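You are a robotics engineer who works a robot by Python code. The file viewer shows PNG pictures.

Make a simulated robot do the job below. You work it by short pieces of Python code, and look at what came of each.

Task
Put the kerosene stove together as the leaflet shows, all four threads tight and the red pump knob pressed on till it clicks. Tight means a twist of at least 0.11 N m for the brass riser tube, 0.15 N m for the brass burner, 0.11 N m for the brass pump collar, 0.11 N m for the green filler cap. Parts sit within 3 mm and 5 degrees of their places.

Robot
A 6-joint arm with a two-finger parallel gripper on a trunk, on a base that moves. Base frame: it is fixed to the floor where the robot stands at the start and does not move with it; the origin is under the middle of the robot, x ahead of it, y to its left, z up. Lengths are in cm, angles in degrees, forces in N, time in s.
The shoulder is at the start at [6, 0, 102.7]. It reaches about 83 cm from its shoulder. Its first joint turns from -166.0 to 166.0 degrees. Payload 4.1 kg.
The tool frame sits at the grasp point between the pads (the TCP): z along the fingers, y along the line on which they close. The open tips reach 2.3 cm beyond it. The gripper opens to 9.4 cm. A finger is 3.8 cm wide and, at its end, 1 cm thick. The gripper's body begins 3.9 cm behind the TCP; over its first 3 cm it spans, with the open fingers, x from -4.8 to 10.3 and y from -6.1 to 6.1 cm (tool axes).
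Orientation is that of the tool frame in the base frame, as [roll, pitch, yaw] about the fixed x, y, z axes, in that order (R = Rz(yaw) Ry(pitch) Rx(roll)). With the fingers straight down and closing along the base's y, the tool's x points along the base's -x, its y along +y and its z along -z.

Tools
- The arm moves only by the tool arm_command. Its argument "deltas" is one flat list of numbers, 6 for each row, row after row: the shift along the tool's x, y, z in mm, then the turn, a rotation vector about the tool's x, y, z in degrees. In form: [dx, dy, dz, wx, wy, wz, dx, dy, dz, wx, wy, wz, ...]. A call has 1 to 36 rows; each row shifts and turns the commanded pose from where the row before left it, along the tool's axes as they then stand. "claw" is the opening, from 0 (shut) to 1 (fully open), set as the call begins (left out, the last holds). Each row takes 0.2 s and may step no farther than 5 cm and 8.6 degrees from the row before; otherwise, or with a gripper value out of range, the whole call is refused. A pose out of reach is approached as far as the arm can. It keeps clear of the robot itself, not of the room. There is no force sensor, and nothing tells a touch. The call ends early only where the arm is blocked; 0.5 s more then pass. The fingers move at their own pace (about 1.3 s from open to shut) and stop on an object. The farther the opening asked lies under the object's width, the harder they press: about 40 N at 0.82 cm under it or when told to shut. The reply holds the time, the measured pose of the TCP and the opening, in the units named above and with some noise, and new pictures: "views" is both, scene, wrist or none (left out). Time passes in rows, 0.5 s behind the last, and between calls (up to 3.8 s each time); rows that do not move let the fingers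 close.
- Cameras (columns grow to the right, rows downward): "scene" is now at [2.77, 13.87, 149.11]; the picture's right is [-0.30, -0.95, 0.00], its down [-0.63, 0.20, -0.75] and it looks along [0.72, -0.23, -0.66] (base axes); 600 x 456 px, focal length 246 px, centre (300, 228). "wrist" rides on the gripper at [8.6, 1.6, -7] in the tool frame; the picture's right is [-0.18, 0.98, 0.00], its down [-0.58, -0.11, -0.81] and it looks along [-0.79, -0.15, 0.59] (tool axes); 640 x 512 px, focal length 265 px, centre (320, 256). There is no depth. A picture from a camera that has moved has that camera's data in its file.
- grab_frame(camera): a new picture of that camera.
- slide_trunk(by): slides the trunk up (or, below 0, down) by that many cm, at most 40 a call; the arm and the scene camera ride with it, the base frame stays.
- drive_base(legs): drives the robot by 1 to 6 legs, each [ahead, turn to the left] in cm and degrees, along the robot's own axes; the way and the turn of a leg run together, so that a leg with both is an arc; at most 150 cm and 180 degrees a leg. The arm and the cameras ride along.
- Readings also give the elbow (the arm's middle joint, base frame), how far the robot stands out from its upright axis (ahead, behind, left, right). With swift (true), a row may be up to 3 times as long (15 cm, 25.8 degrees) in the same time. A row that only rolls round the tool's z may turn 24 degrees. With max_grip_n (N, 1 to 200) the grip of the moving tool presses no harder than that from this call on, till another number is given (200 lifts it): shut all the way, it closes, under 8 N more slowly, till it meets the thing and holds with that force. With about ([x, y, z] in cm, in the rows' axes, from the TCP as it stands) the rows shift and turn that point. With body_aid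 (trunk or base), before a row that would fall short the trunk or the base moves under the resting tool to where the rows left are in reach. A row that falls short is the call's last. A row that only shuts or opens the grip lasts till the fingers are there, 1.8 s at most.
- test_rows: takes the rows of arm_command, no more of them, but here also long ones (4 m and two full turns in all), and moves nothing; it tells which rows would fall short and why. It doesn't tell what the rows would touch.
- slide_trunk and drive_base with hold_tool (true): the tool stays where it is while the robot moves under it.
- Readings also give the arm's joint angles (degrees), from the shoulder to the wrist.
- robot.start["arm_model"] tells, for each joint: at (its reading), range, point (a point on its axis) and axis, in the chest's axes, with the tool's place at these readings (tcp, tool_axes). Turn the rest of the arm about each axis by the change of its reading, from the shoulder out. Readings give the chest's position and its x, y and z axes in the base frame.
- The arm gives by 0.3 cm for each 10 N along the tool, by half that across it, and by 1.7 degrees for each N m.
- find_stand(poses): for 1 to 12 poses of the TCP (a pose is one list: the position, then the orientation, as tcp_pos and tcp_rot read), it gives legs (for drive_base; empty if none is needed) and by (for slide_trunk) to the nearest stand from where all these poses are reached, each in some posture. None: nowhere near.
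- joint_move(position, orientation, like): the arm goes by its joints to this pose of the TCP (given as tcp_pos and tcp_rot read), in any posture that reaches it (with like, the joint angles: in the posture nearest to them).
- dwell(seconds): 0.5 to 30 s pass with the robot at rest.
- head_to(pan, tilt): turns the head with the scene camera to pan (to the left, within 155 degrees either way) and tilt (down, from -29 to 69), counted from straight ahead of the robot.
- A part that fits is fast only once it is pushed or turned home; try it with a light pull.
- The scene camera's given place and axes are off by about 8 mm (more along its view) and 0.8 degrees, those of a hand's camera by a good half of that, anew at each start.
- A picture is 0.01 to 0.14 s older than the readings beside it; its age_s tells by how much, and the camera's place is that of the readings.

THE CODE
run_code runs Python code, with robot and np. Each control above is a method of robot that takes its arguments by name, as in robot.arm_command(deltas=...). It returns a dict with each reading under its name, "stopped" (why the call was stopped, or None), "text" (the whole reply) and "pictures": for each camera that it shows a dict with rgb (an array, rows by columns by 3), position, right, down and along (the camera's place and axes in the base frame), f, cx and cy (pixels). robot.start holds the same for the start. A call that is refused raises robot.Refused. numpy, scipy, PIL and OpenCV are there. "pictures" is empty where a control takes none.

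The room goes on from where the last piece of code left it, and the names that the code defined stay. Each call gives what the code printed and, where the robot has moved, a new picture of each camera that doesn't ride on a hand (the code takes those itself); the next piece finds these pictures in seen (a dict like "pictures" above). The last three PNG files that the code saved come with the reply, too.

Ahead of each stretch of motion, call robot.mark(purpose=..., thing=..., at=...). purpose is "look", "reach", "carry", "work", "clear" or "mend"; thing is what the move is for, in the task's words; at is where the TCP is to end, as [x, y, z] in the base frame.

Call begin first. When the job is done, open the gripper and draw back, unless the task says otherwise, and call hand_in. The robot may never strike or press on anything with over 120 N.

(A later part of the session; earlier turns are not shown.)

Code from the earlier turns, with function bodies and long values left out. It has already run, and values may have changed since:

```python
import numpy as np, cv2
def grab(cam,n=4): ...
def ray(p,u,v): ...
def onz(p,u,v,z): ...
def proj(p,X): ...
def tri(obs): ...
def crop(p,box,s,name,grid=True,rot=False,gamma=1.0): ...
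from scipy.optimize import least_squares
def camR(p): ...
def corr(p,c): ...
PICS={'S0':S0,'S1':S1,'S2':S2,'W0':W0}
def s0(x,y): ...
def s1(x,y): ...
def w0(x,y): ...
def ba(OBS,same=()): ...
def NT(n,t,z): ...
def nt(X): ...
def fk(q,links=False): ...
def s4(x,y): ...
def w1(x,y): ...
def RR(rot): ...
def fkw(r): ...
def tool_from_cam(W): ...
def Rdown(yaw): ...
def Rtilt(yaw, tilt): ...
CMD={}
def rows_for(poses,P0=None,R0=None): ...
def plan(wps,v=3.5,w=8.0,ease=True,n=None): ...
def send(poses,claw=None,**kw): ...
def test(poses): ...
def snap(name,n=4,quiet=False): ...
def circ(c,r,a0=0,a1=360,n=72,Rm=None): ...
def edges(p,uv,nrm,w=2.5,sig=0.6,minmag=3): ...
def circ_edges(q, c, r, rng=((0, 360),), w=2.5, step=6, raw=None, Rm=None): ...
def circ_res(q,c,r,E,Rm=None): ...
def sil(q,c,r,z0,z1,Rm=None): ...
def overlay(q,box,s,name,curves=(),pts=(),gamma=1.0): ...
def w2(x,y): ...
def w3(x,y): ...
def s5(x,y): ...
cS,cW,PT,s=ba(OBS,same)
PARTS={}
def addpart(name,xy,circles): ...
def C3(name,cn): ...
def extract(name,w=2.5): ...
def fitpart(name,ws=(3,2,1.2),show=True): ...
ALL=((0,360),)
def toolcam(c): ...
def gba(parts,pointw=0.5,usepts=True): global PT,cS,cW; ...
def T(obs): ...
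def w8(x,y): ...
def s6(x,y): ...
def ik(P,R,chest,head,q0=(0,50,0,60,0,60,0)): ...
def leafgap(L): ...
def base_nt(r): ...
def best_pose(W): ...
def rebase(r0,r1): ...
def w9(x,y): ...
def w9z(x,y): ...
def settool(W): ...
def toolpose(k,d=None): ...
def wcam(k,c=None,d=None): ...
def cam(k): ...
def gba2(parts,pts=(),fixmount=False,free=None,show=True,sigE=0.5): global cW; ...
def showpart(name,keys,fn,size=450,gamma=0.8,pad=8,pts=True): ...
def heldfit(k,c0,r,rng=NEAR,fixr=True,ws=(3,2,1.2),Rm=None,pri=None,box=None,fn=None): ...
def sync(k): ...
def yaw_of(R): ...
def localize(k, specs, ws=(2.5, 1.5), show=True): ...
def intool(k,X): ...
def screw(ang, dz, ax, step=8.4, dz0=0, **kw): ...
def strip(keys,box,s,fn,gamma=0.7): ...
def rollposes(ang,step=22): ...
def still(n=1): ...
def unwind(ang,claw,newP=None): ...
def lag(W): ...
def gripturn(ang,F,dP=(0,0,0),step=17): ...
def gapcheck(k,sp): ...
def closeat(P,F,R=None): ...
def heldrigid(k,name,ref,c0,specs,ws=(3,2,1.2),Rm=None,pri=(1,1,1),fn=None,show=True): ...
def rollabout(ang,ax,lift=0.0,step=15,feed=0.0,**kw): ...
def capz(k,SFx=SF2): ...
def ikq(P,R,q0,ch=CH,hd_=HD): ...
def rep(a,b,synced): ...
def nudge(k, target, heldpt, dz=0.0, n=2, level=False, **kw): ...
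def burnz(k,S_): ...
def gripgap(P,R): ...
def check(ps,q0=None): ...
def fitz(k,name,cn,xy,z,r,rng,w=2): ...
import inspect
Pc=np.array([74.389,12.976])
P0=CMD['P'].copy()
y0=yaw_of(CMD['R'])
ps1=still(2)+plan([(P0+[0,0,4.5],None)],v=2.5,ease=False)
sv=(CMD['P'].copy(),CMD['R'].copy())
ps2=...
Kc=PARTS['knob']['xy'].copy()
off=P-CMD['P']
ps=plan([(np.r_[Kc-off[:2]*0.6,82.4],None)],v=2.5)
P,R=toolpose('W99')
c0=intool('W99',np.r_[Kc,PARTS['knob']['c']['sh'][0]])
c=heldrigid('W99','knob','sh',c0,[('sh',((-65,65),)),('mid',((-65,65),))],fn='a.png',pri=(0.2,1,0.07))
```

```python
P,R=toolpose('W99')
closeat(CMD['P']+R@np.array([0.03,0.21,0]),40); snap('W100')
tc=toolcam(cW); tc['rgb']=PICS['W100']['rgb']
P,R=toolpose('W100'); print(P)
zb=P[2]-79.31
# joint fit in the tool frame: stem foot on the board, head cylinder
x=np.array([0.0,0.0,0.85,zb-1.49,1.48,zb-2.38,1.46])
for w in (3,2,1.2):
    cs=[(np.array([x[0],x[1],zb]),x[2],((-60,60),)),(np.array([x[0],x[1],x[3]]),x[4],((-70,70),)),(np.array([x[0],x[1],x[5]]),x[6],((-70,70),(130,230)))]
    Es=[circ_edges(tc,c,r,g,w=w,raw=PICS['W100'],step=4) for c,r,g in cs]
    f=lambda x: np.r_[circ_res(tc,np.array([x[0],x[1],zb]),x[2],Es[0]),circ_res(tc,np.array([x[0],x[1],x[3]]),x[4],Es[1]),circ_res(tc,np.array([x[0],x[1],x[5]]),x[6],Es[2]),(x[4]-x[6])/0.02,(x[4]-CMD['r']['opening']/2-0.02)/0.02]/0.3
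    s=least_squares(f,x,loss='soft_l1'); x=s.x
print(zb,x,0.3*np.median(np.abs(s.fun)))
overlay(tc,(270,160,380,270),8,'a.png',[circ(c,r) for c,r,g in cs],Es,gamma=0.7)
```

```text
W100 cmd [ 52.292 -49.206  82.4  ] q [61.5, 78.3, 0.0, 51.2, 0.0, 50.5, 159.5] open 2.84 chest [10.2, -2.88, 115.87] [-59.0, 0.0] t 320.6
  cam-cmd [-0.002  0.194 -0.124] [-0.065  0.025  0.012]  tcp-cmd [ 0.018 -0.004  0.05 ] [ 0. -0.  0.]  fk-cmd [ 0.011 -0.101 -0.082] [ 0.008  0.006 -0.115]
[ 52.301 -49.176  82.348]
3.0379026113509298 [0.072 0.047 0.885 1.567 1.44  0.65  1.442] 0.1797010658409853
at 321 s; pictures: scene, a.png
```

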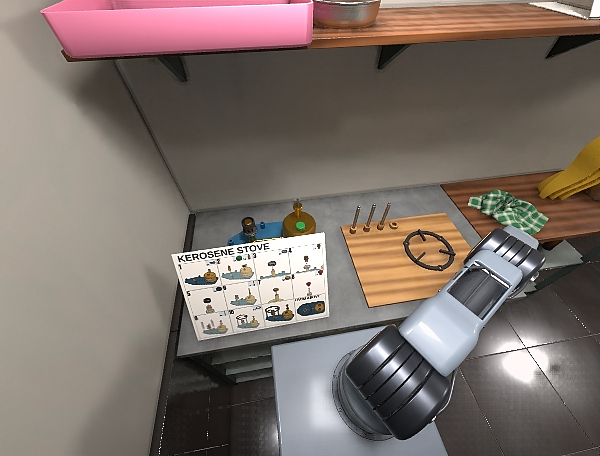

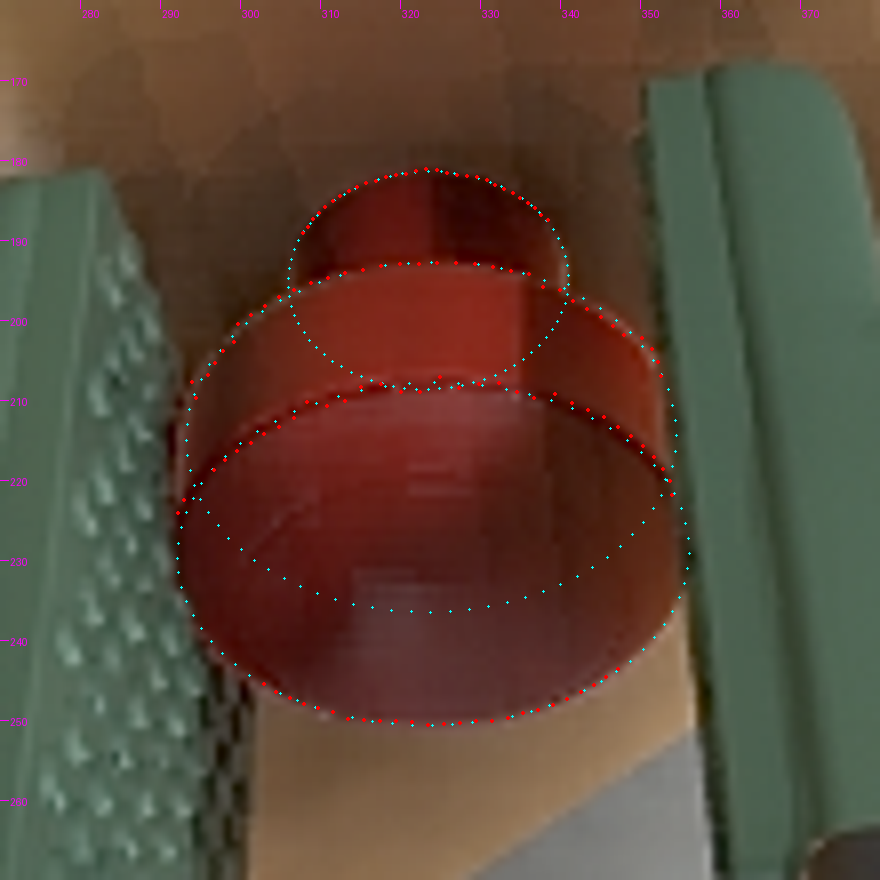

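```python
kb=np.array([0.072,0.045,3.04])
PARTS['knob']['c']={'sh':[79.31+3.038-0.65,1.442],'mid':[79.31+3.038-1.567,1.44],'bot':[79.31,0.885]}
robot.mark(purpose='carry',thing='red pump knob',at=[74.35,12.95,101.0])
P0=CMD['P'].copy(); Rk=Rdown(34)
tgt=np.r_[Pc,102.8]-np.r_[(Rk@kb)[:2],0]
ps=plan([(P0+[0,0,4],None),(NT(52,-46,97),Rdown(-19)),(NT(69,-14,103),Rdown(16)),(tgt,Rk)],v=4.2); check(ps); print(test(ps)); print(min(p[2] for p,_ in ps if nt(p)[0]>62))
send(ps); snap('W101')
localize('W101',[('pumpb','foot',((-60,60),)),('sN','out',ALL)])
kb2=heldrigid('W101','knob','bot',kb,[('bot',((-60,60),)),('mid',((-65,65),)),('sh',((-65,65),(130,230)))],pri=(0.2,1,0.2))
P,R=toolpose('W101'); print('held',P+R@kb-np.r_[Pc,0])
q=cam('W101')
overlay(q,(250,60,400,260),5,'a.png',[circ(np.r_[Pc,97.85],0.38),circ(np.r_[Pc,94.15],1.657),circ(np.r_[Pc,94.15],0.45),circ(*C3('pumpb','foot'))],gamma=0.7)
```

```text
ik err 0.0 arm gap 23.1 hand gap 11.6 min elbow 53.0 max J6 163.0 min J5 51.0 end q [ -6.  56.  58.   0.  66. 160.] rows 20
every row is in reach
None
102.2184181106432
W101 cmd [ 74.304  12.973 102.8  ] q [-5.4, 55.1, 0.0, 58.5, -0.1, 66.2, 160.6] open 2.84 chest [10.21, -2.87, 115.87] [-59.0, 0.0] t 325.1
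  cam-cmd [-0.035 -0.002  0.064] [-0.143 -0.172 -0.218]  tcp-cmd [-0.074 -0.143  0.27 ] [-0.11  -0.194 -0.3  ]  fk-cmd [ 0.038 -0.136  0.093] [-0.043 -0.212 -0.276]
W101 d [-0.004 -0.019 -0.023  0.004  0.028 -0.041] med px 0.18 tool [ 74.284  12.907 102.902] tool-cmd [-0.02  -0.066  0.102] [-0.121 -0.204 -0.269]
W101 knob in tool [0.126 0.039 2.981] sd [0.02  0.007 0.021] med 0.208
held [-0.009 -0.073 99.862]
at 325 s; pictures: scene, a.png
```

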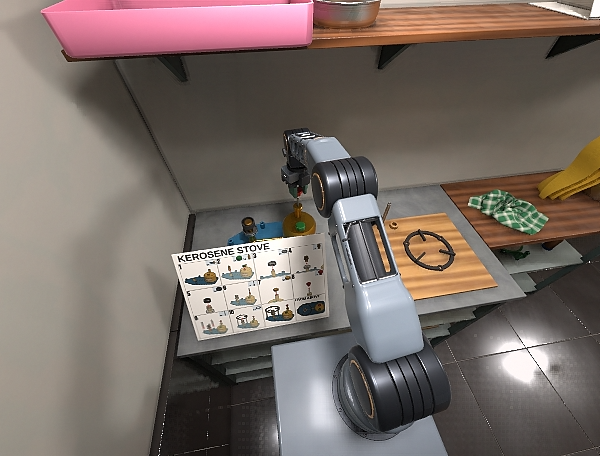

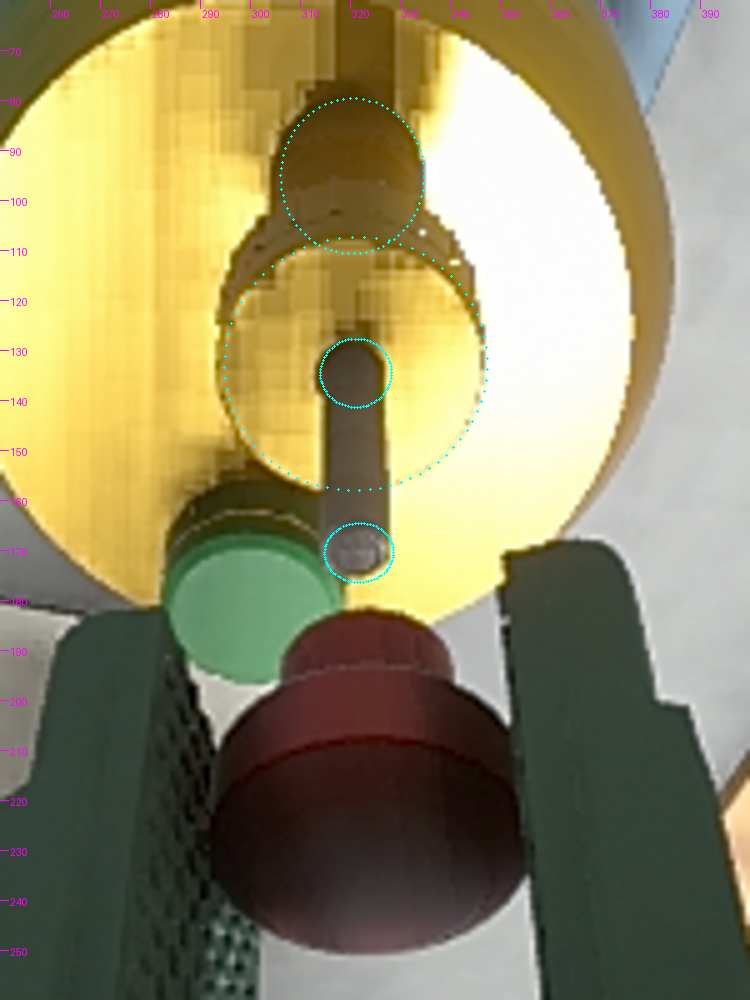

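```python
addpart('col2',Pc.copy(),{'top':[94.15,1.657]})
SF5=[('col2','top',((-150,-25),(25,150))),('sN','out',ALL)]
localize('W101',SF5)
q=cam('W101')
def fitrod(k,z=97.85,r=0.38,rng=((70,290),),xy=None):
    q=cam(k); xy=Pc.copy() if xy is None else xy
    for w in (2,1.2):
        E=circ_edges(q,np.r_[xy,z],r,rng,w=w,raw=PICS[k]); s=least_squares(lambda x: np.r_[circ_res(q,np.r_[x[:2],z],x[2],E)/0.3,(x[2]-0.38)/0.02],np.r_[xy,r],loss='soft_l1'); xy=s.x[:2]; r=s.x[2]
    return xy,r,E
xy,r,E=fitrod('W101'); print(xy-Pc,r)
P,R=toolpose('W101'); print('held',P+R@kb-np.r_[xy,0], P+R@kb2-np.r_[xy,0])
overlay(q,(285,100,360,200),10,'a.png',[circ(np.r_[xy,97.85],r),circ(np.r_[Pc,94.15],1.657),circ(np.r_[Pc,94.15],0.45),circ(P+R@kb,0.885)],[E],gamma=0.7)
```

```text
W101 d [ 0.016  0.016  0.009  0.072  0.018 -0.024] med px 0.21 tool [ 74.352  12.897 102.918] tool-cmd [ 0.048 -0.076  0.118] [-0.101 -0.168 -0.238]
[0.104 0.057] 0.3898636884793321
held [-0.047 -0.138 99.878] [-0.005 -0.103 99.938]
at 325 s; pictures: a.png
```

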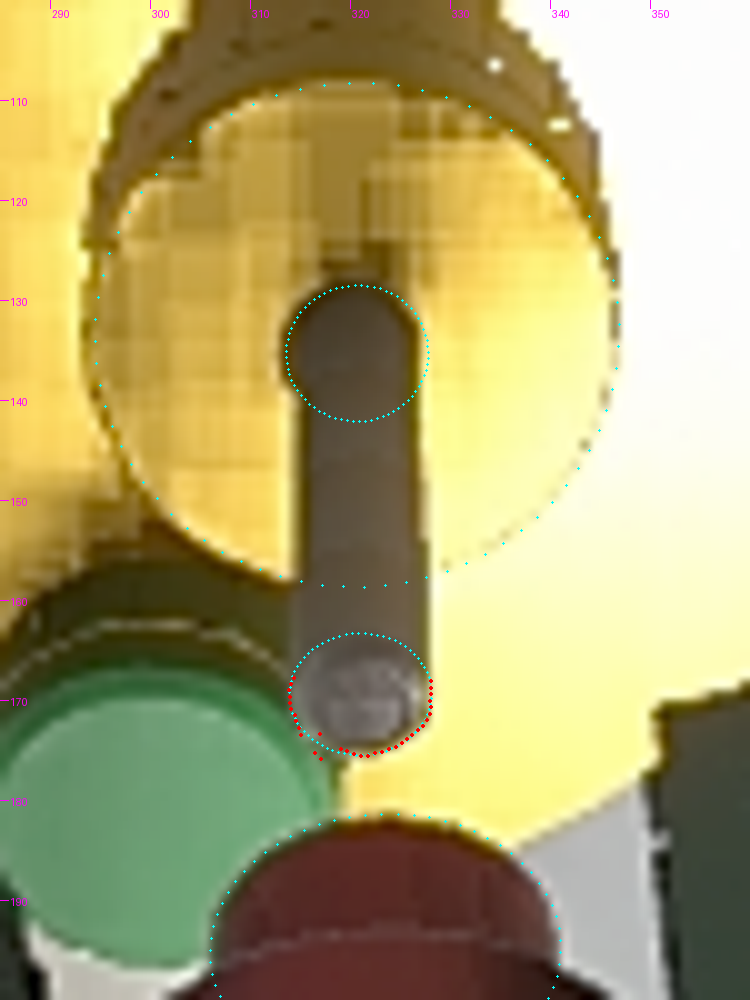

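```python
Rt_=Pc+[0.05,0.03]; kb=(kb+kb2)/2
P,R=toolpose('W101')
nudge('W101',Rt_,kb,dz=101.25-P[2],n=3,level=True); snap('W102')
localize('W102',SF5)
P,R=toolpose('W102'); print('held',P+R@kb-np.r_[Rt_,0])
q=cam('W102')
overlay(q,(285,110,360,210),10,'a.png',[circ(np.r_[Rt_,97.85],0.39),circ(np.r_[Rt_,96.5],0.39),circ(np.r_[Pc,94.15],1.657),circ(np.r_[Pc,94.15],0.45),circ(P+R@kb,0.885)],gamma=0.7)
```

```text
nudge [-0.019  0.088 -1.668]
W102 cmd [ 74.285  13.061 101.132] q [-5.5, 56.7, 0.0, 58.5, -0.1, 64.6, 160.7] open 2.84 chest [10.22, -2.86, 115.87] [-59.0, 0.0] t 326.0
  cam-cmd [ 0.046  0.062 -0.037] [-0.251 -0.407 -0.314]  tcp-cmd [ 0.085 -0.111 -0.002] [-0.212 -0.362 -0.3  ]  fk-cmd [ 0.143 -0.087  0.07 ] [-0.15  -0.369 -0.274]
W102 d [ 0.028  0.016 -0.008  0.032  0.028  0.045] med px 0.15 tool [ 74.408  13.044 101.187] tool-cmd [ 0.123 -0.017  0.055] [-0.195 -0.375 -0.312]
held [ 0.086  0.053 98.177]
at 326 s; pictures: scene, a.png
```

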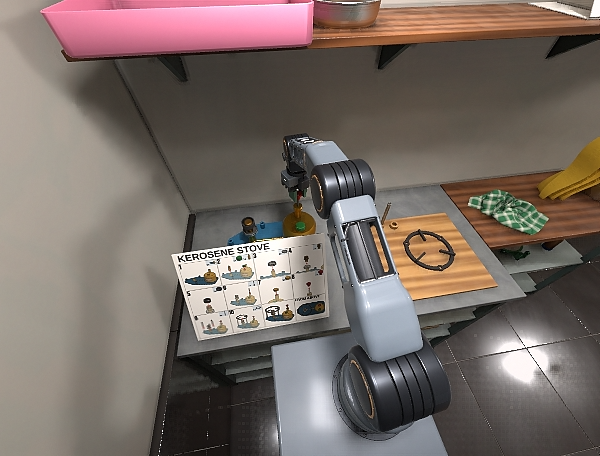

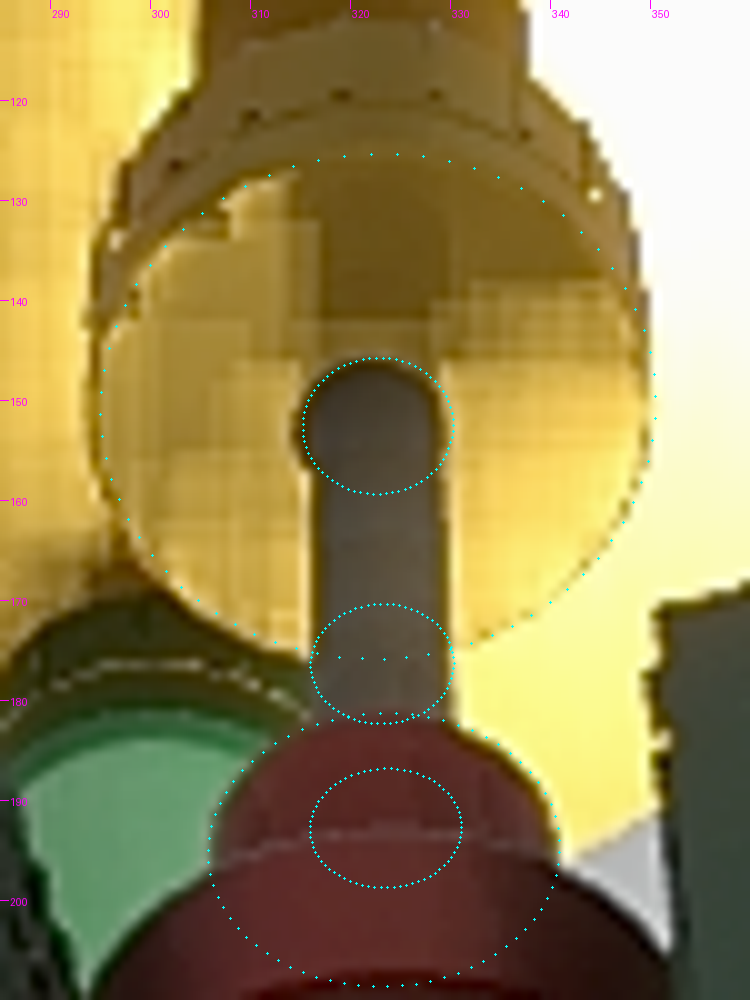

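```python
robot.mark(purpose='work',thing='red pump knob',at=[74.33,13.0,99.8])
P0=CMD['P'].copy(); d=np.array([-0.075,-0.03,0])
ps=[(P0+d+[0,0,-z],CMD['R'].copy()) for z in (0.05,0.2,0.4,0.65,0.9)]
send(ps); snap('W103')
def knobstate(k,fn='a.png'):
    localize(k,SF5)
    c=heldrigid(k,'knob','bot',kb,[('bot',((-60,60),)),('mid',((-65,65),)),('sh',((-65,65),(130,230)))],pri=(0.03,1,0.3))
    P,R=toolpose(k); print('stem foot',P+R@c-np.r_[Pc,0])
    overlay(cam(k),(280,120,370,260),7,fn,[circ(np.r_[Pc,94.15],1.657),circ(np.r_[Pc,94.15],0.45),circ(P+R@c,0.885)],gamma=0.7)
knobstate('W103')
```

```text
W103 cmd [ 74.21   13.031 100.232] q [-5.5, 57.2, 0.0, 59.3, -0.1, 63.4, 160.8] open 2.84 chest [10.21, -2.87, 115.87] [-59.0, 0.0] t 327.3
  cam-cmd [-0.063  0.12   0.104] [-0.185 -0.373 -0.31 ]  tcp-cmd [-0.    -0.041  0.038] [-0.212 -0.362 -0.3  ]  fk-cmd [ 0.048 -0.109  0.014] [-0.173 -0.283 -0.372]
W103 d [ 0.022  0.005 -0.012  0.041  0.036  0.015] med px 0.14 tool [ 74.246  13.057 100.299] tool-cmd [0.036 0.026 0.067] [-0.166 -0.348 -0.333]
W103 knob in tool [0.142 0.031 2.973] sd [0.021 0.008 0.022] med 0.287
stem foot [ 0.003  0.131 97.327]
at 327 s; pictures: scene, a.png
```

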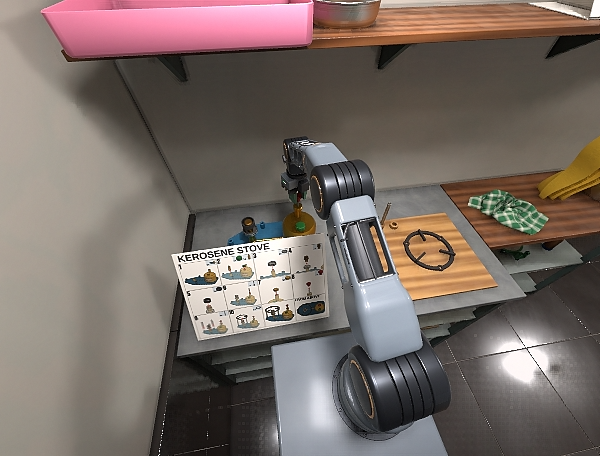

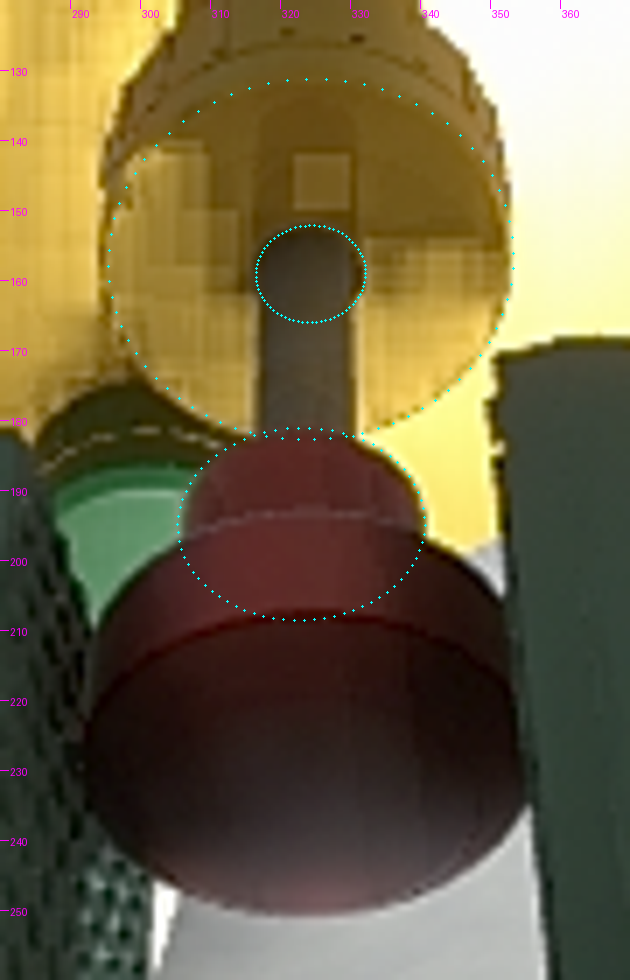

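```python
P0=CMD['P'].copy(); d=np.array([0.02,-0.05,0])
ps=[(P0+d+[0,0,-z],CMD['R'].copy()) for z in (0.2,0.45,0.7,0.9)]
send(ps); snap('W104'); knobstate('W104')
```

```text
W104 cmd [74.23  12.981 99.332] q [-5.4, 57.4, 0.0, 59.6, 0.0, 62.3, 160.7] open 2.84 chest [10.03, -2.75, 115.94] [-59.0, 0.0] t 328.2
  cam-cmd [0.018 0.055 0.613] [ 0.025 -0.861 -0.31 ]  tcp-cmd [-0.    -0.231  0.628] [ 0.039 -0.916 -0.303]  fk-cmd [0.001 0.026 0.65 ] [ 0.069 -0.876 -0.411]
W104 d [0.03  0.025 0.002 0.081 0.058 0.006] med px 0.15 tool [74.317 12.99  99.969] tool-cmd [0.087 0.008 0.637] [ 0.066 -0.85  -0.327]
W104 knob in tool [0.131 0.035 2.98 ] sd [0.019 0.008 0.021] med 0.201
stem foot [ 0.092  0.065 96.991]
at 328 s; pictures: scene, a.png
```

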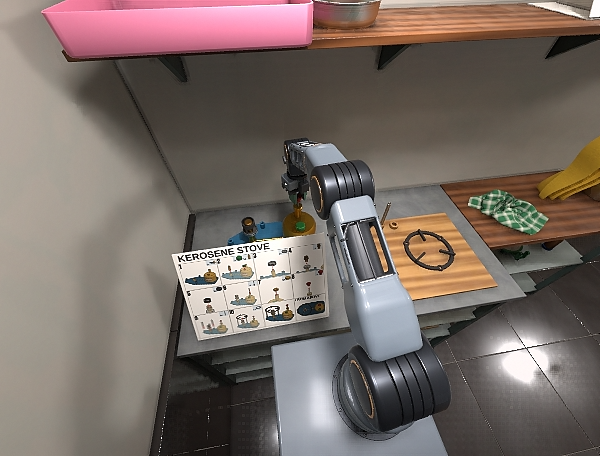

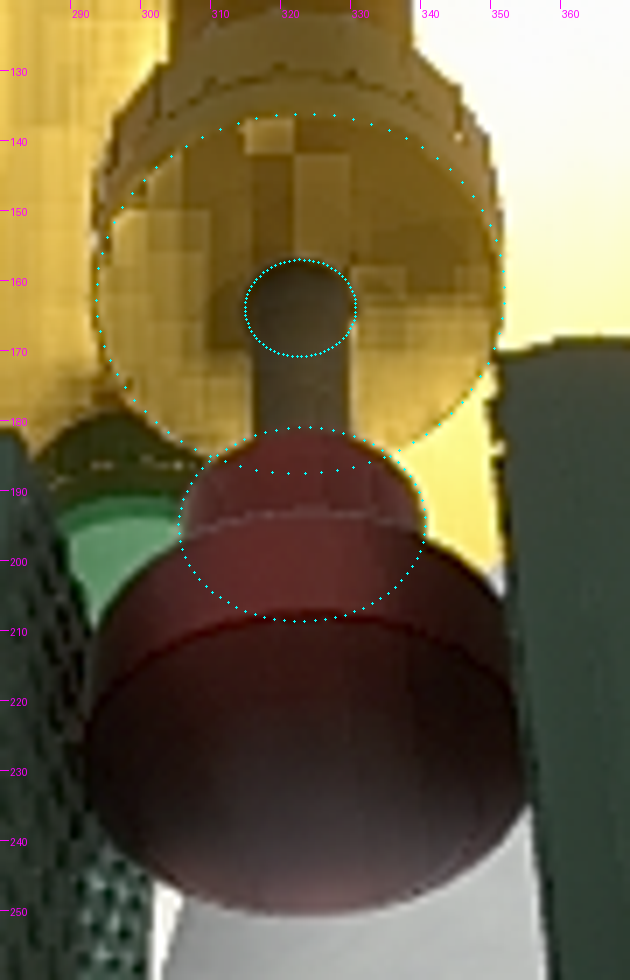

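```python
P0=CMD['P'].copy()
ps=[(P0+[0,0,-z],CMD['R'].copy()) for z in (0.2,0.45,0.7)]
send(ps); snap('W105'); knobstate('W105')
```

```text
W105 cmd [74.23  12.981 98.632] q [-5.6, 57.5, 0.0, 59.6, -0.2, 62.0, 160.9] open 2.84 chest [9.96, -2.95, 116.05] [-59.0, 0.0] t 329.0
  cam-cmd [0.051 0.221 1.311] [-0.086 -1.21  -0.309]  tcp-cmd [-0.04  -0.191  1.318] [ 0.012 -1.055 -0.304]  fk-cmd [-0.027 -0.014  1.423] [-0.028 -1.169 -0.33 ]
W105 d [ 0.027  0.02  -0.     0.061  0.048  0.   ] med px 0.15 tool [74.286 13.035 99.983] tool-cmd [0.056 0.054 1.351] [-0.028 -1.151 -0.313]
W105 knob in tool [0.129 0.034 2.981] sd [0.02  0.008 0.021] med 0.208
stem foot [ 0.075  0.106 97.004]
at 329 s; pictures: scene, a.png
```

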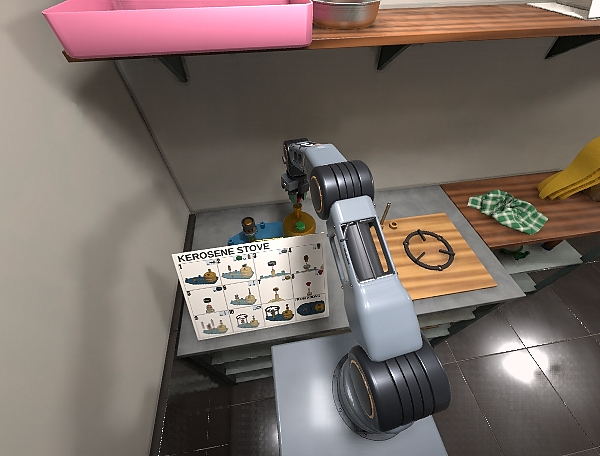

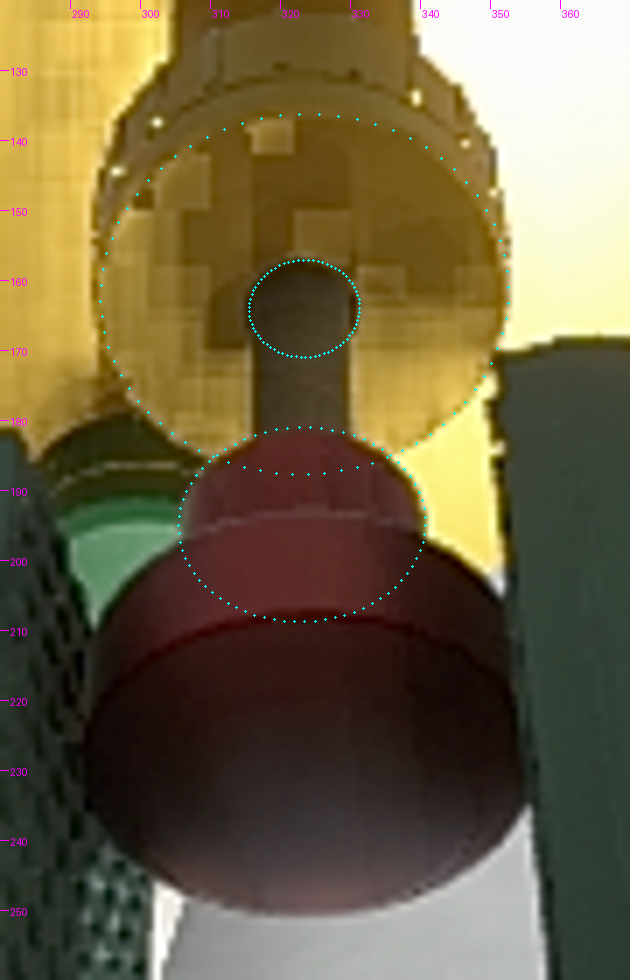

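```python
P0=CMD['P'].copy()
ps=[(P0+[0,0,z],CMD['R'].copy()) for z in (0.5,1.0,1.35,1.6)]
send(ps); snap('W106'); knobstate('W106')
```

```text
W106 cmd [ 74.23   12.981 100.232] q [-5.6, 57.1, 0.0, 59.6, -0.2, 62.8, 160.8] open 2.84 chest [10.13, -2.98, 115.96] [-59.0, 0.0] t 330.2
  cam-cmd [ 0.028  0.168 -0.166] [-0.127 -0.631 -0.322]  tcp-cmd [0.03  0.049 0.038] [-0.128 -0.667 -0.302]  fk-cmd [-0.02  -0.08   0.017] [-0.157 -0.672 -0.226]
W106 d [ 0.013 -0.004 -0.011  0.041  0.038 -0.024] med px 0.14 tool [ 74.284  13.065 100.172] tool-cmd [ 0.054  0.084 -0.06 ] [-0.121 -0.651 -0.31 ]
W106 knob in tool [0.131 0.034 2.981] sd [0.019 0.008 0.021] med 0.192
stem foot [ 0.048  0.132 97.192]
at 330 s; pictures: scene, a.png
```

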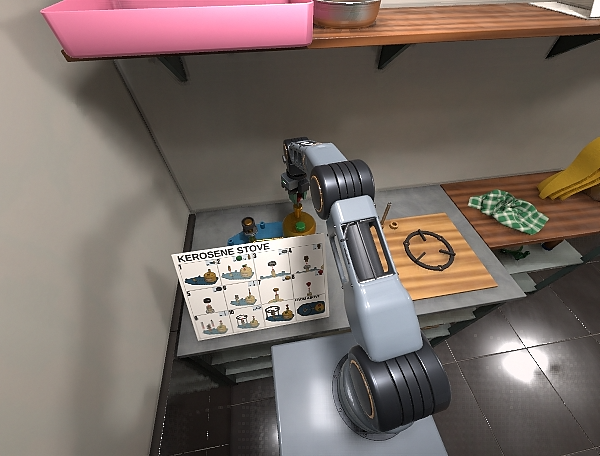

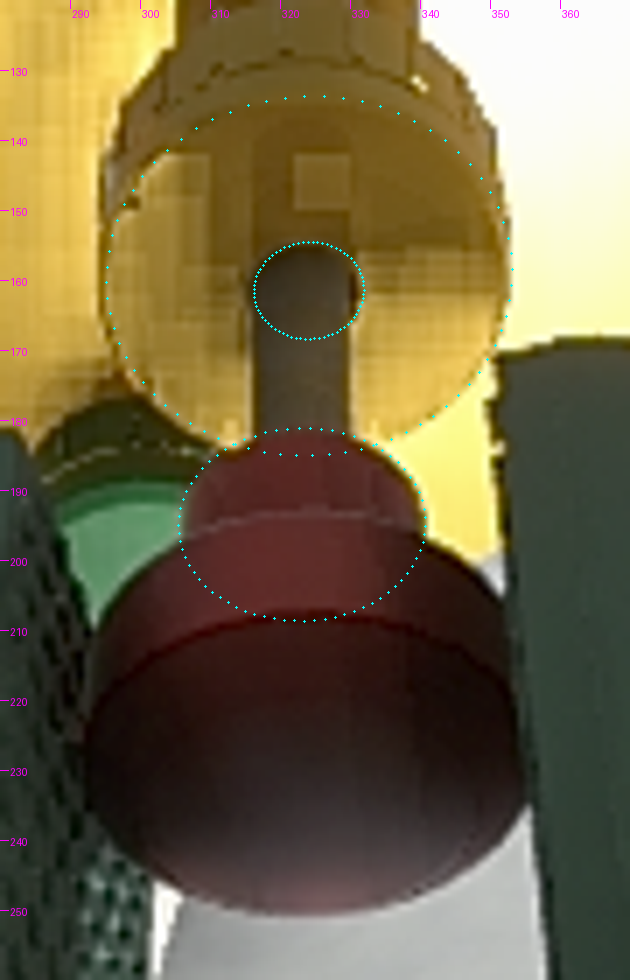

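```python
P0=CMD['P'].copy(); d=np.array([-0.02,-0.08,0])
ps=[(P0+d+[0,0,z],CMD['R'].copy()) for z in (0.25,0.55)]
send(ps); snap('W107'); localize('W107',SF5)
P,R=toolpose('W107'); dz=P[2]-CMD['P'][2]; print('give',dz)
if dz>-0.22:
    P0=CMD['P'].copy()
    send([(P0+[0,0,z],CMD['R'].copy()) for z in (0.4,0.9,1.4,1.8,2.0)]); snap('W108'); knobstate('W108')
    strip(['W101','W108'],(280,100,370,230),7,'b.png')
```

```text
W107 cmd [ 74.21   12.901 100.782] q [-5.5, 56.4, 0.0, 59.8, -0.1, 63.2, 160.7] open 2.84 chest [10.12, -2.96, 115.97] [-59.0, 0.0] t 330.9
  cam-cmd [-0.044  0.12   0.033] [-0.04  -0.744 -0.261]  tcp-cmd [ 0.09  -0.091  0.098] [ 0.011 -0.694 -0.302]  fk-cmd [-0.029 -0.059  0.104] [-0.055 -0.75  -0.267]
W107 d [ 0.033  0.02  -0.001  0.072  0.106 -0.024] med px 0.17 tool [ 74.288  12.997 100.836] tool-cmd [0.078 0.096 0.054] [ 0.    -0.715 -0.271]
give 0.05422038770694826
W108 cmd [ 74.21   12.901 102.782] q [-5.4, 54.9, 0.0, 59.1, 0.1, 65.6, 160.5] open 2.84 chest [10.11, -2.96, 115.97] [-59.0, 0.0] t 332.2
  cam-cmd [-0.076  0.172 -0.057] [ 0.04  -0.572 -0.277]  tcp-cmd [ 0.12  -0.121  0.208] [ 0.094 -0.639 -0.301]  fk-cmd [-0.045 -0.118  0.068] [ 0.069 -0.518 -0.258]
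W108 d [ 0.011  0.014  0.013  0.047  0.061 -0.071] med px 0.24 tool [ 74.257  12.94  102.784] tool-cmd [0.047 0.038 0.002] [ 0.067 -0.561 -0.265]
W108 knob in tool [0.12  0.037 2.993] sd [0.017 0.007 0.018] med 0.079
stem foot [ 0.009  0.008 99.792]
at 332 s; pictures: scene, a.png, b.png
```

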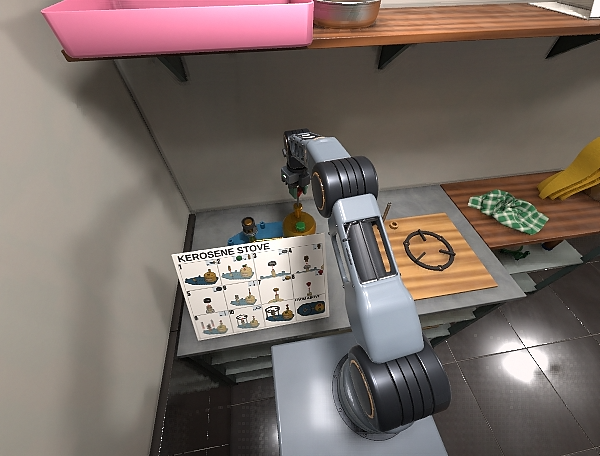

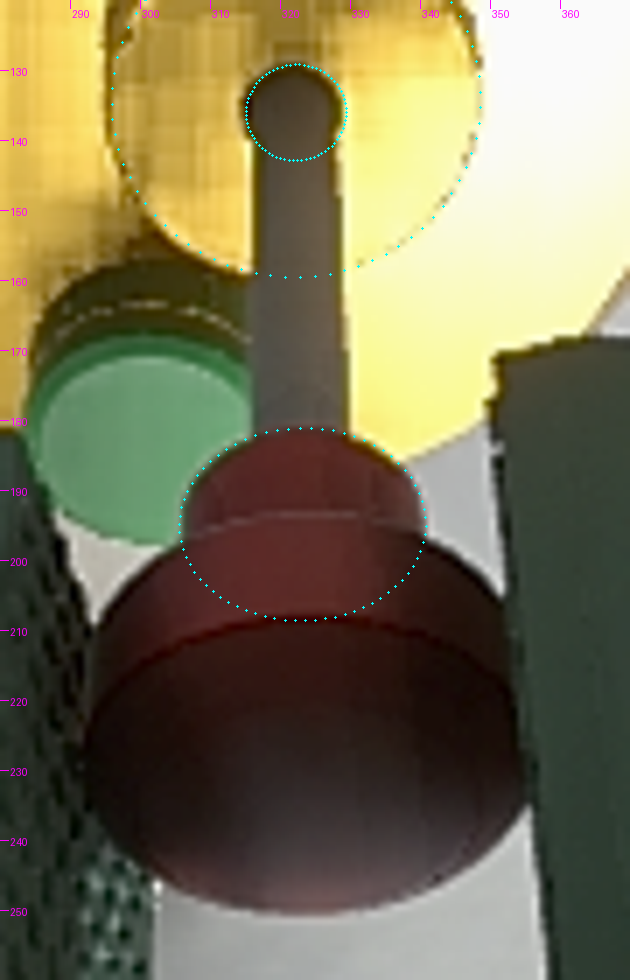

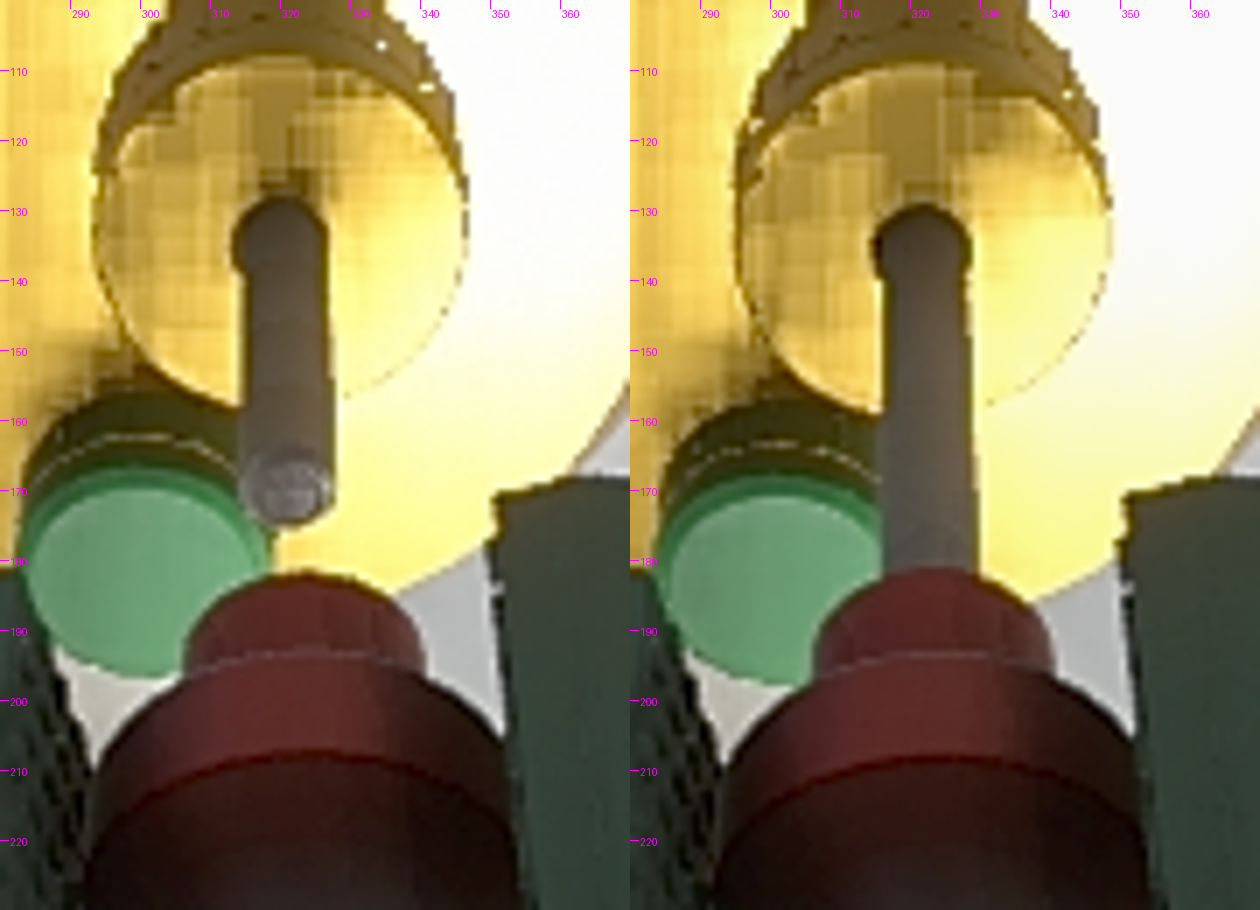

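```python
P0=CMD['P'].copy()
send([(P0+[0,0,-z],CMD['R'].copy()) for z in (0.4,1.1,1.8,2.4,2.85,3.1)]); snap('W109'); knobstate('W109')
Lg={'l1':np.array([73.515,-9.771]),'l2':np.array([74.497,-15.6]),'l3':np.array([75.445,-21.519])}
for n,xy in Lg.items(): addpart(n,xy.copy(),{'tip':[94.4,0.32],'sh':[93.5,0.58],'low':[81.5,0.58],'hold':[81.5,1.5]})
ks=[]
for k in PICS:
    if not k.startswith('W'): continue
    q=cam(k); X=np.array([np.r_[Lg['l1'],94.],np.r_[Lg['l1'],81.5]]); uv=proj(q,X); dd=X-q['position']
    if (dd@q['along']>0).all() and (uv>5).all() and (uv[:,0]<635).all() and (uv[:,1]<300).all(): ks.append((k,uv.round(0).tolist(),np.linalg.norm(dd[0]).round(0)))
print(ks)
```

```text
W109 cmd [74.21  12.901 99.682] q [-5.4, 57.4, 0.0, 59.4, -0.1, 62.8, 160.7] open 2.84 chest [10.17, -2.88, 115.91] [-59.0, 0.0] t 333.6
  cam-cmd [-0.023  0.132  0.27 ] [-0.142 -0.527 -0.292]  tcp-cmd [-0.2   -0.031  0.268] [-0.101 -0.528 -0.301]  fk-cmd [ 0.114 -0.069  0.353] [-0.094 -0.588 -0.371]
W109 d [ 0.023  0.007 -0.009  0.093  0.054  0.009] med px 0.12 tool [74.267 12.966 99.988] tool-cmd [0.057 0.064 0.306] [-0.102 -0.532 -0.319]
W109 knob in tool [0.123 0.034 2.992] sd [0.018 0.007 0.019] med 0.179
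stem foot [ 0.019  0.029 96.997]
[('W0', [[453.0, 291.0], [438.0, 245.0]], np.float64(64.0)), ('W2', [[567.0, 249.0], [532.0, 200.0]], np.float64(62.0)), ('W8', [[386.0, 194.0], [375.0, 144.0]], np.float64(39.0)), ('W9', [[232.0, 213.0], [246.0, 164.0]], np.float64(43.0)), ('W90', [[633.0, 287.0], [543.0, 175.0]], np.float64(29.0)), ('W97', [[624.0, 294.0], [538.0, 182.0]], np.float64(29.0)), ('W101', [[540.0, 234.0], [489.0, 156.0]], np.float64(32.0)), ('W102', [[550.0, 249.0], [495.0, 166.0]], np.float64(32.0)), ('W103', [[558.0, 256.0], [499.0, 169.0]], np.float64(31.0)), ('W104', [[558.0, 261.0], [499.0, 173.0]], np.float64(31.0)), ('W105', [[558.0, 260.0], [499.0, 173.0]], np.float64(31.0)), ('W106', [[558.0, 258.0], [499.0, 171.0]], np.float64(31.0)), ('W107', [[553.0, 252.0], [496.0, 168.0]], np.float64(31.0)), ('W108', [[542.0, 236.0], [490.0, 158.0]], np.float64(32.0)), ('W109', [[558.0, 259.0], [500.0, 171.0]], np.float64(31.0))]
at 334 s; pictures: scene, a.png
```

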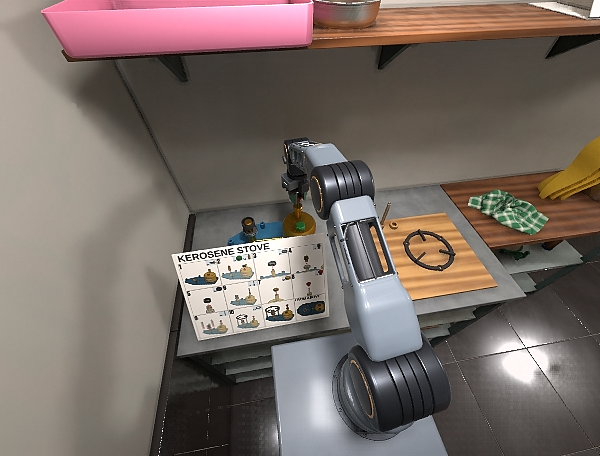

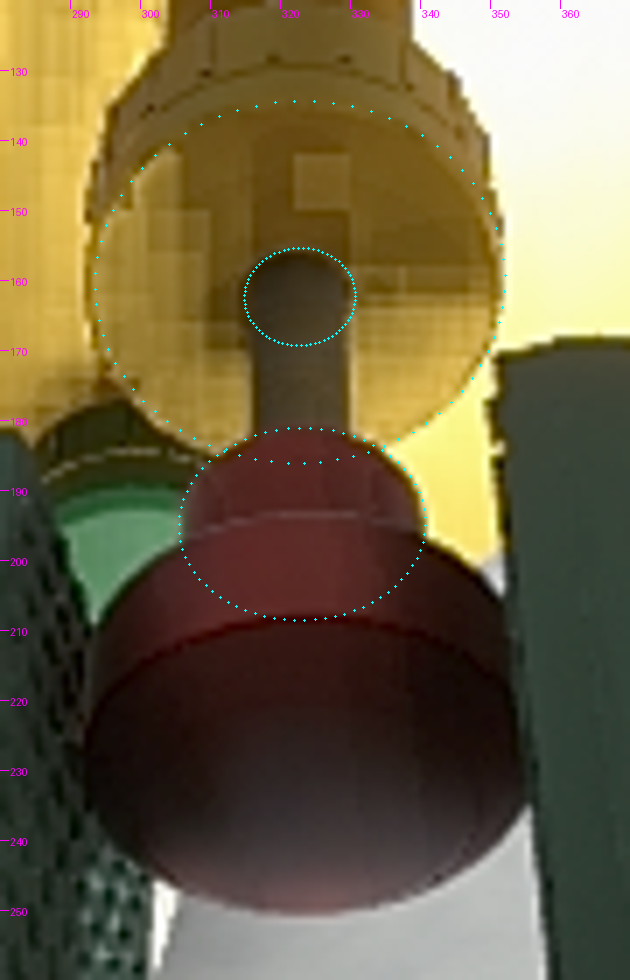

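```python
cs=[circ(*C3(n,cn),n=24) for n in Lg for cn in PARTS[n]['c']]
overlay(cam('W109'),(470,140,640,290),7,'a.png',cs,gamma=0.8)
overlay(cam('W82'),(0,230,170,440),6,'b.png',cs,gamma=0.8)
print({n:(PARTS[n]['xy'],PARTS[n]['c'],[s[0] for s in PARTS[n]['spec']]) for n in ('sN','sF','sL')})
```

```text
{'sN': (array([61.806, 25.811]), {'out': [np.float64(82.12569180531737), np.float64(0.9871006572431068)]}, ['W9', 'W10', 'W21', 'W27', 'W20', 'W30', 'W32', 'W29', 'W31']), 'sF': (array([76.412, 27.878]), {'out': [np.float64(82.06878414812397), np.float64(0.9773150209379312)]}, ['W10', 'W16', 'W19', 'W21', 'W27', 'W26', 'W75', 'W67']), 'sL': (array([67.35, 39.45]), {'out': [np.float64(82.12566845669754), np.float64(0.9974025302220482)]}, ['W9', 'W11', 'W12', 'W15', 'W16', 'W19', 'W17', 'W27'])}
at 334 s; pictures: a.png, b.png
```

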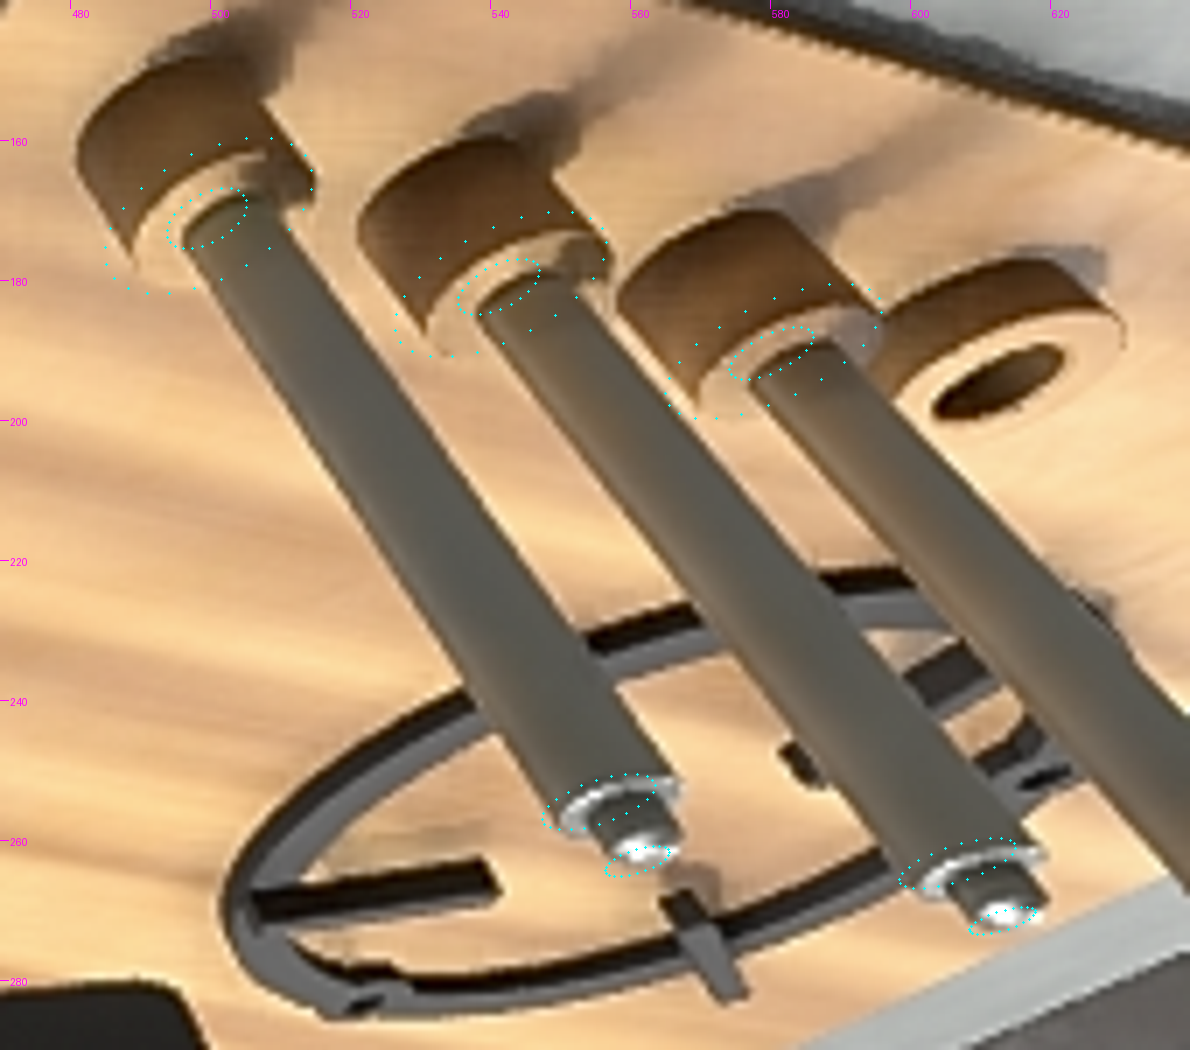

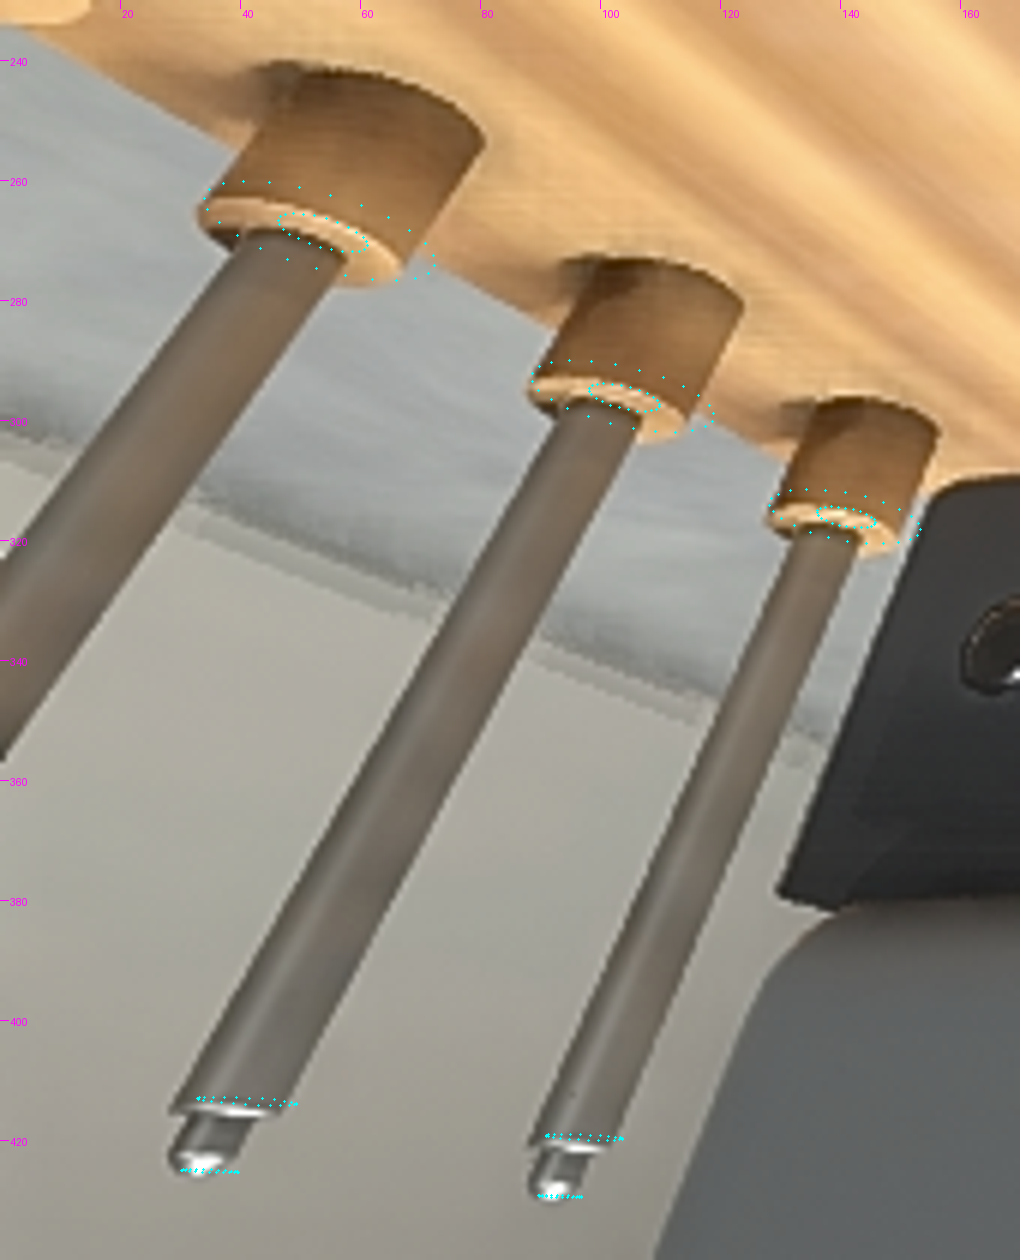

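```python
from scipy.ndimage import map_coordinates, gaussian_filter1d
def sil(q,A,B,r,ts):
    A=np.array(A,float);B=np.array(B,float); a=(B-A)/np.linalg.norm(B-A); out=[]
    for sg in (1,-1):
        pts=[]
        for t in ts:
            X=A+(B-A)*t; v=q['position']-X; v=v-a*(v@a); D=np.linalg.norm(v); v/=D; n=np.cross(a,v)
            c=r/D; pts.append(X+r*(c*v+sg*np.sqrt(1-c*c)*n))
        out.append(proj(q,np.array(pts)))
    return out
def sil_edges(q,rgb,A,B,r,ts,w=3,thr=4):
    L=sil(q,A,B,r,ts); Es=[]; im=rgb.astype(float)
    for uv in L:
        d=uv[-1]-uv[0]; d/=np.linalg.norm(d); n=np.array([-d[1],d[0]]); s=np.arange(-w-1,w+1.01,0.1); E=[]
        for p in uv:
            if not(4<p[0]<im.shape[1]-5 and 4<p[1]<im.shape[0]-5): continue
            pr=np.mean([np.array([map_coordinates(im[...,c],[(p[1]+s*n[1]+o*d[1]+EOFF),(p[0]+s*n[0]+o*d[0]+EOFF)],order=1) for c in range(3)]) for o in(-1,0,1)],0)
            g=np.linalg.norm(gaussian_filter1d(pr,6,axis=1,order=1),axis=0)*10; g[:10]=0; g[-10:]=0; i=g.argmax()
            if g[i]>thr and 10<i<len(s)-11: E.append(p+s[i]*n)
        Es.append(np.array(E).reshape(-1,2))
    return Es
def sil_res(q,A,B,r,Es):
    L=sil(q,A,B,r,[0,1]); out=[]
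    for uv,E in zip(L,Es):
        d=uv[1]-uv[0]; d/=np.linalg.norm(d); out.append((E-uv[0])@np.array([-d[1],d[0]]))
    return np.concatenate(out)
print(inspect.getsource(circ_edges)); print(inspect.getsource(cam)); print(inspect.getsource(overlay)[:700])
for n in ('sN','sF','sL'): PARTS[n]['obs']={}
showpart(['sN','sF','sL'],[['W86','W101','W109'],['W75','W76','W79'],['W27','W17','W86']],'a.png',size=380,pad=6)
```

```text
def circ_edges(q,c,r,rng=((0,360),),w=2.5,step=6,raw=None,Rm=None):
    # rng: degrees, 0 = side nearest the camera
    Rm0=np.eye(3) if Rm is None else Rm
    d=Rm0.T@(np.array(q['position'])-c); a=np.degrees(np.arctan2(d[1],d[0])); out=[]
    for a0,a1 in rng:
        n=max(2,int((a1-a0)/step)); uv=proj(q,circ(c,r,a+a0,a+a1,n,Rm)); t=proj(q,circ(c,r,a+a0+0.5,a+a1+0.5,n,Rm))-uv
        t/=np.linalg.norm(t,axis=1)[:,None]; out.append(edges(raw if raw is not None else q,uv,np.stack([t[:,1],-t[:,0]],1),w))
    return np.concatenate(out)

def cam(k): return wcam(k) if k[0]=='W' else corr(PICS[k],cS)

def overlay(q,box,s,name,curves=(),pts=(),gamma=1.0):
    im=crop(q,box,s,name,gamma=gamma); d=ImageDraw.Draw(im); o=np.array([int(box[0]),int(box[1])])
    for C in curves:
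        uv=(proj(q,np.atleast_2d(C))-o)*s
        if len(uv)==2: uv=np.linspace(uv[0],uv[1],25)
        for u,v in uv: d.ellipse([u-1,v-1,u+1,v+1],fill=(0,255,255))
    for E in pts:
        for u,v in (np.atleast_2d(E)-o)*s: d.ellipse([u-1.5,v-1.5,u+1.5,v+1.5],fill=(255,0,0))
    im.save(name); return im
at 334 s; pictures: a.png
```

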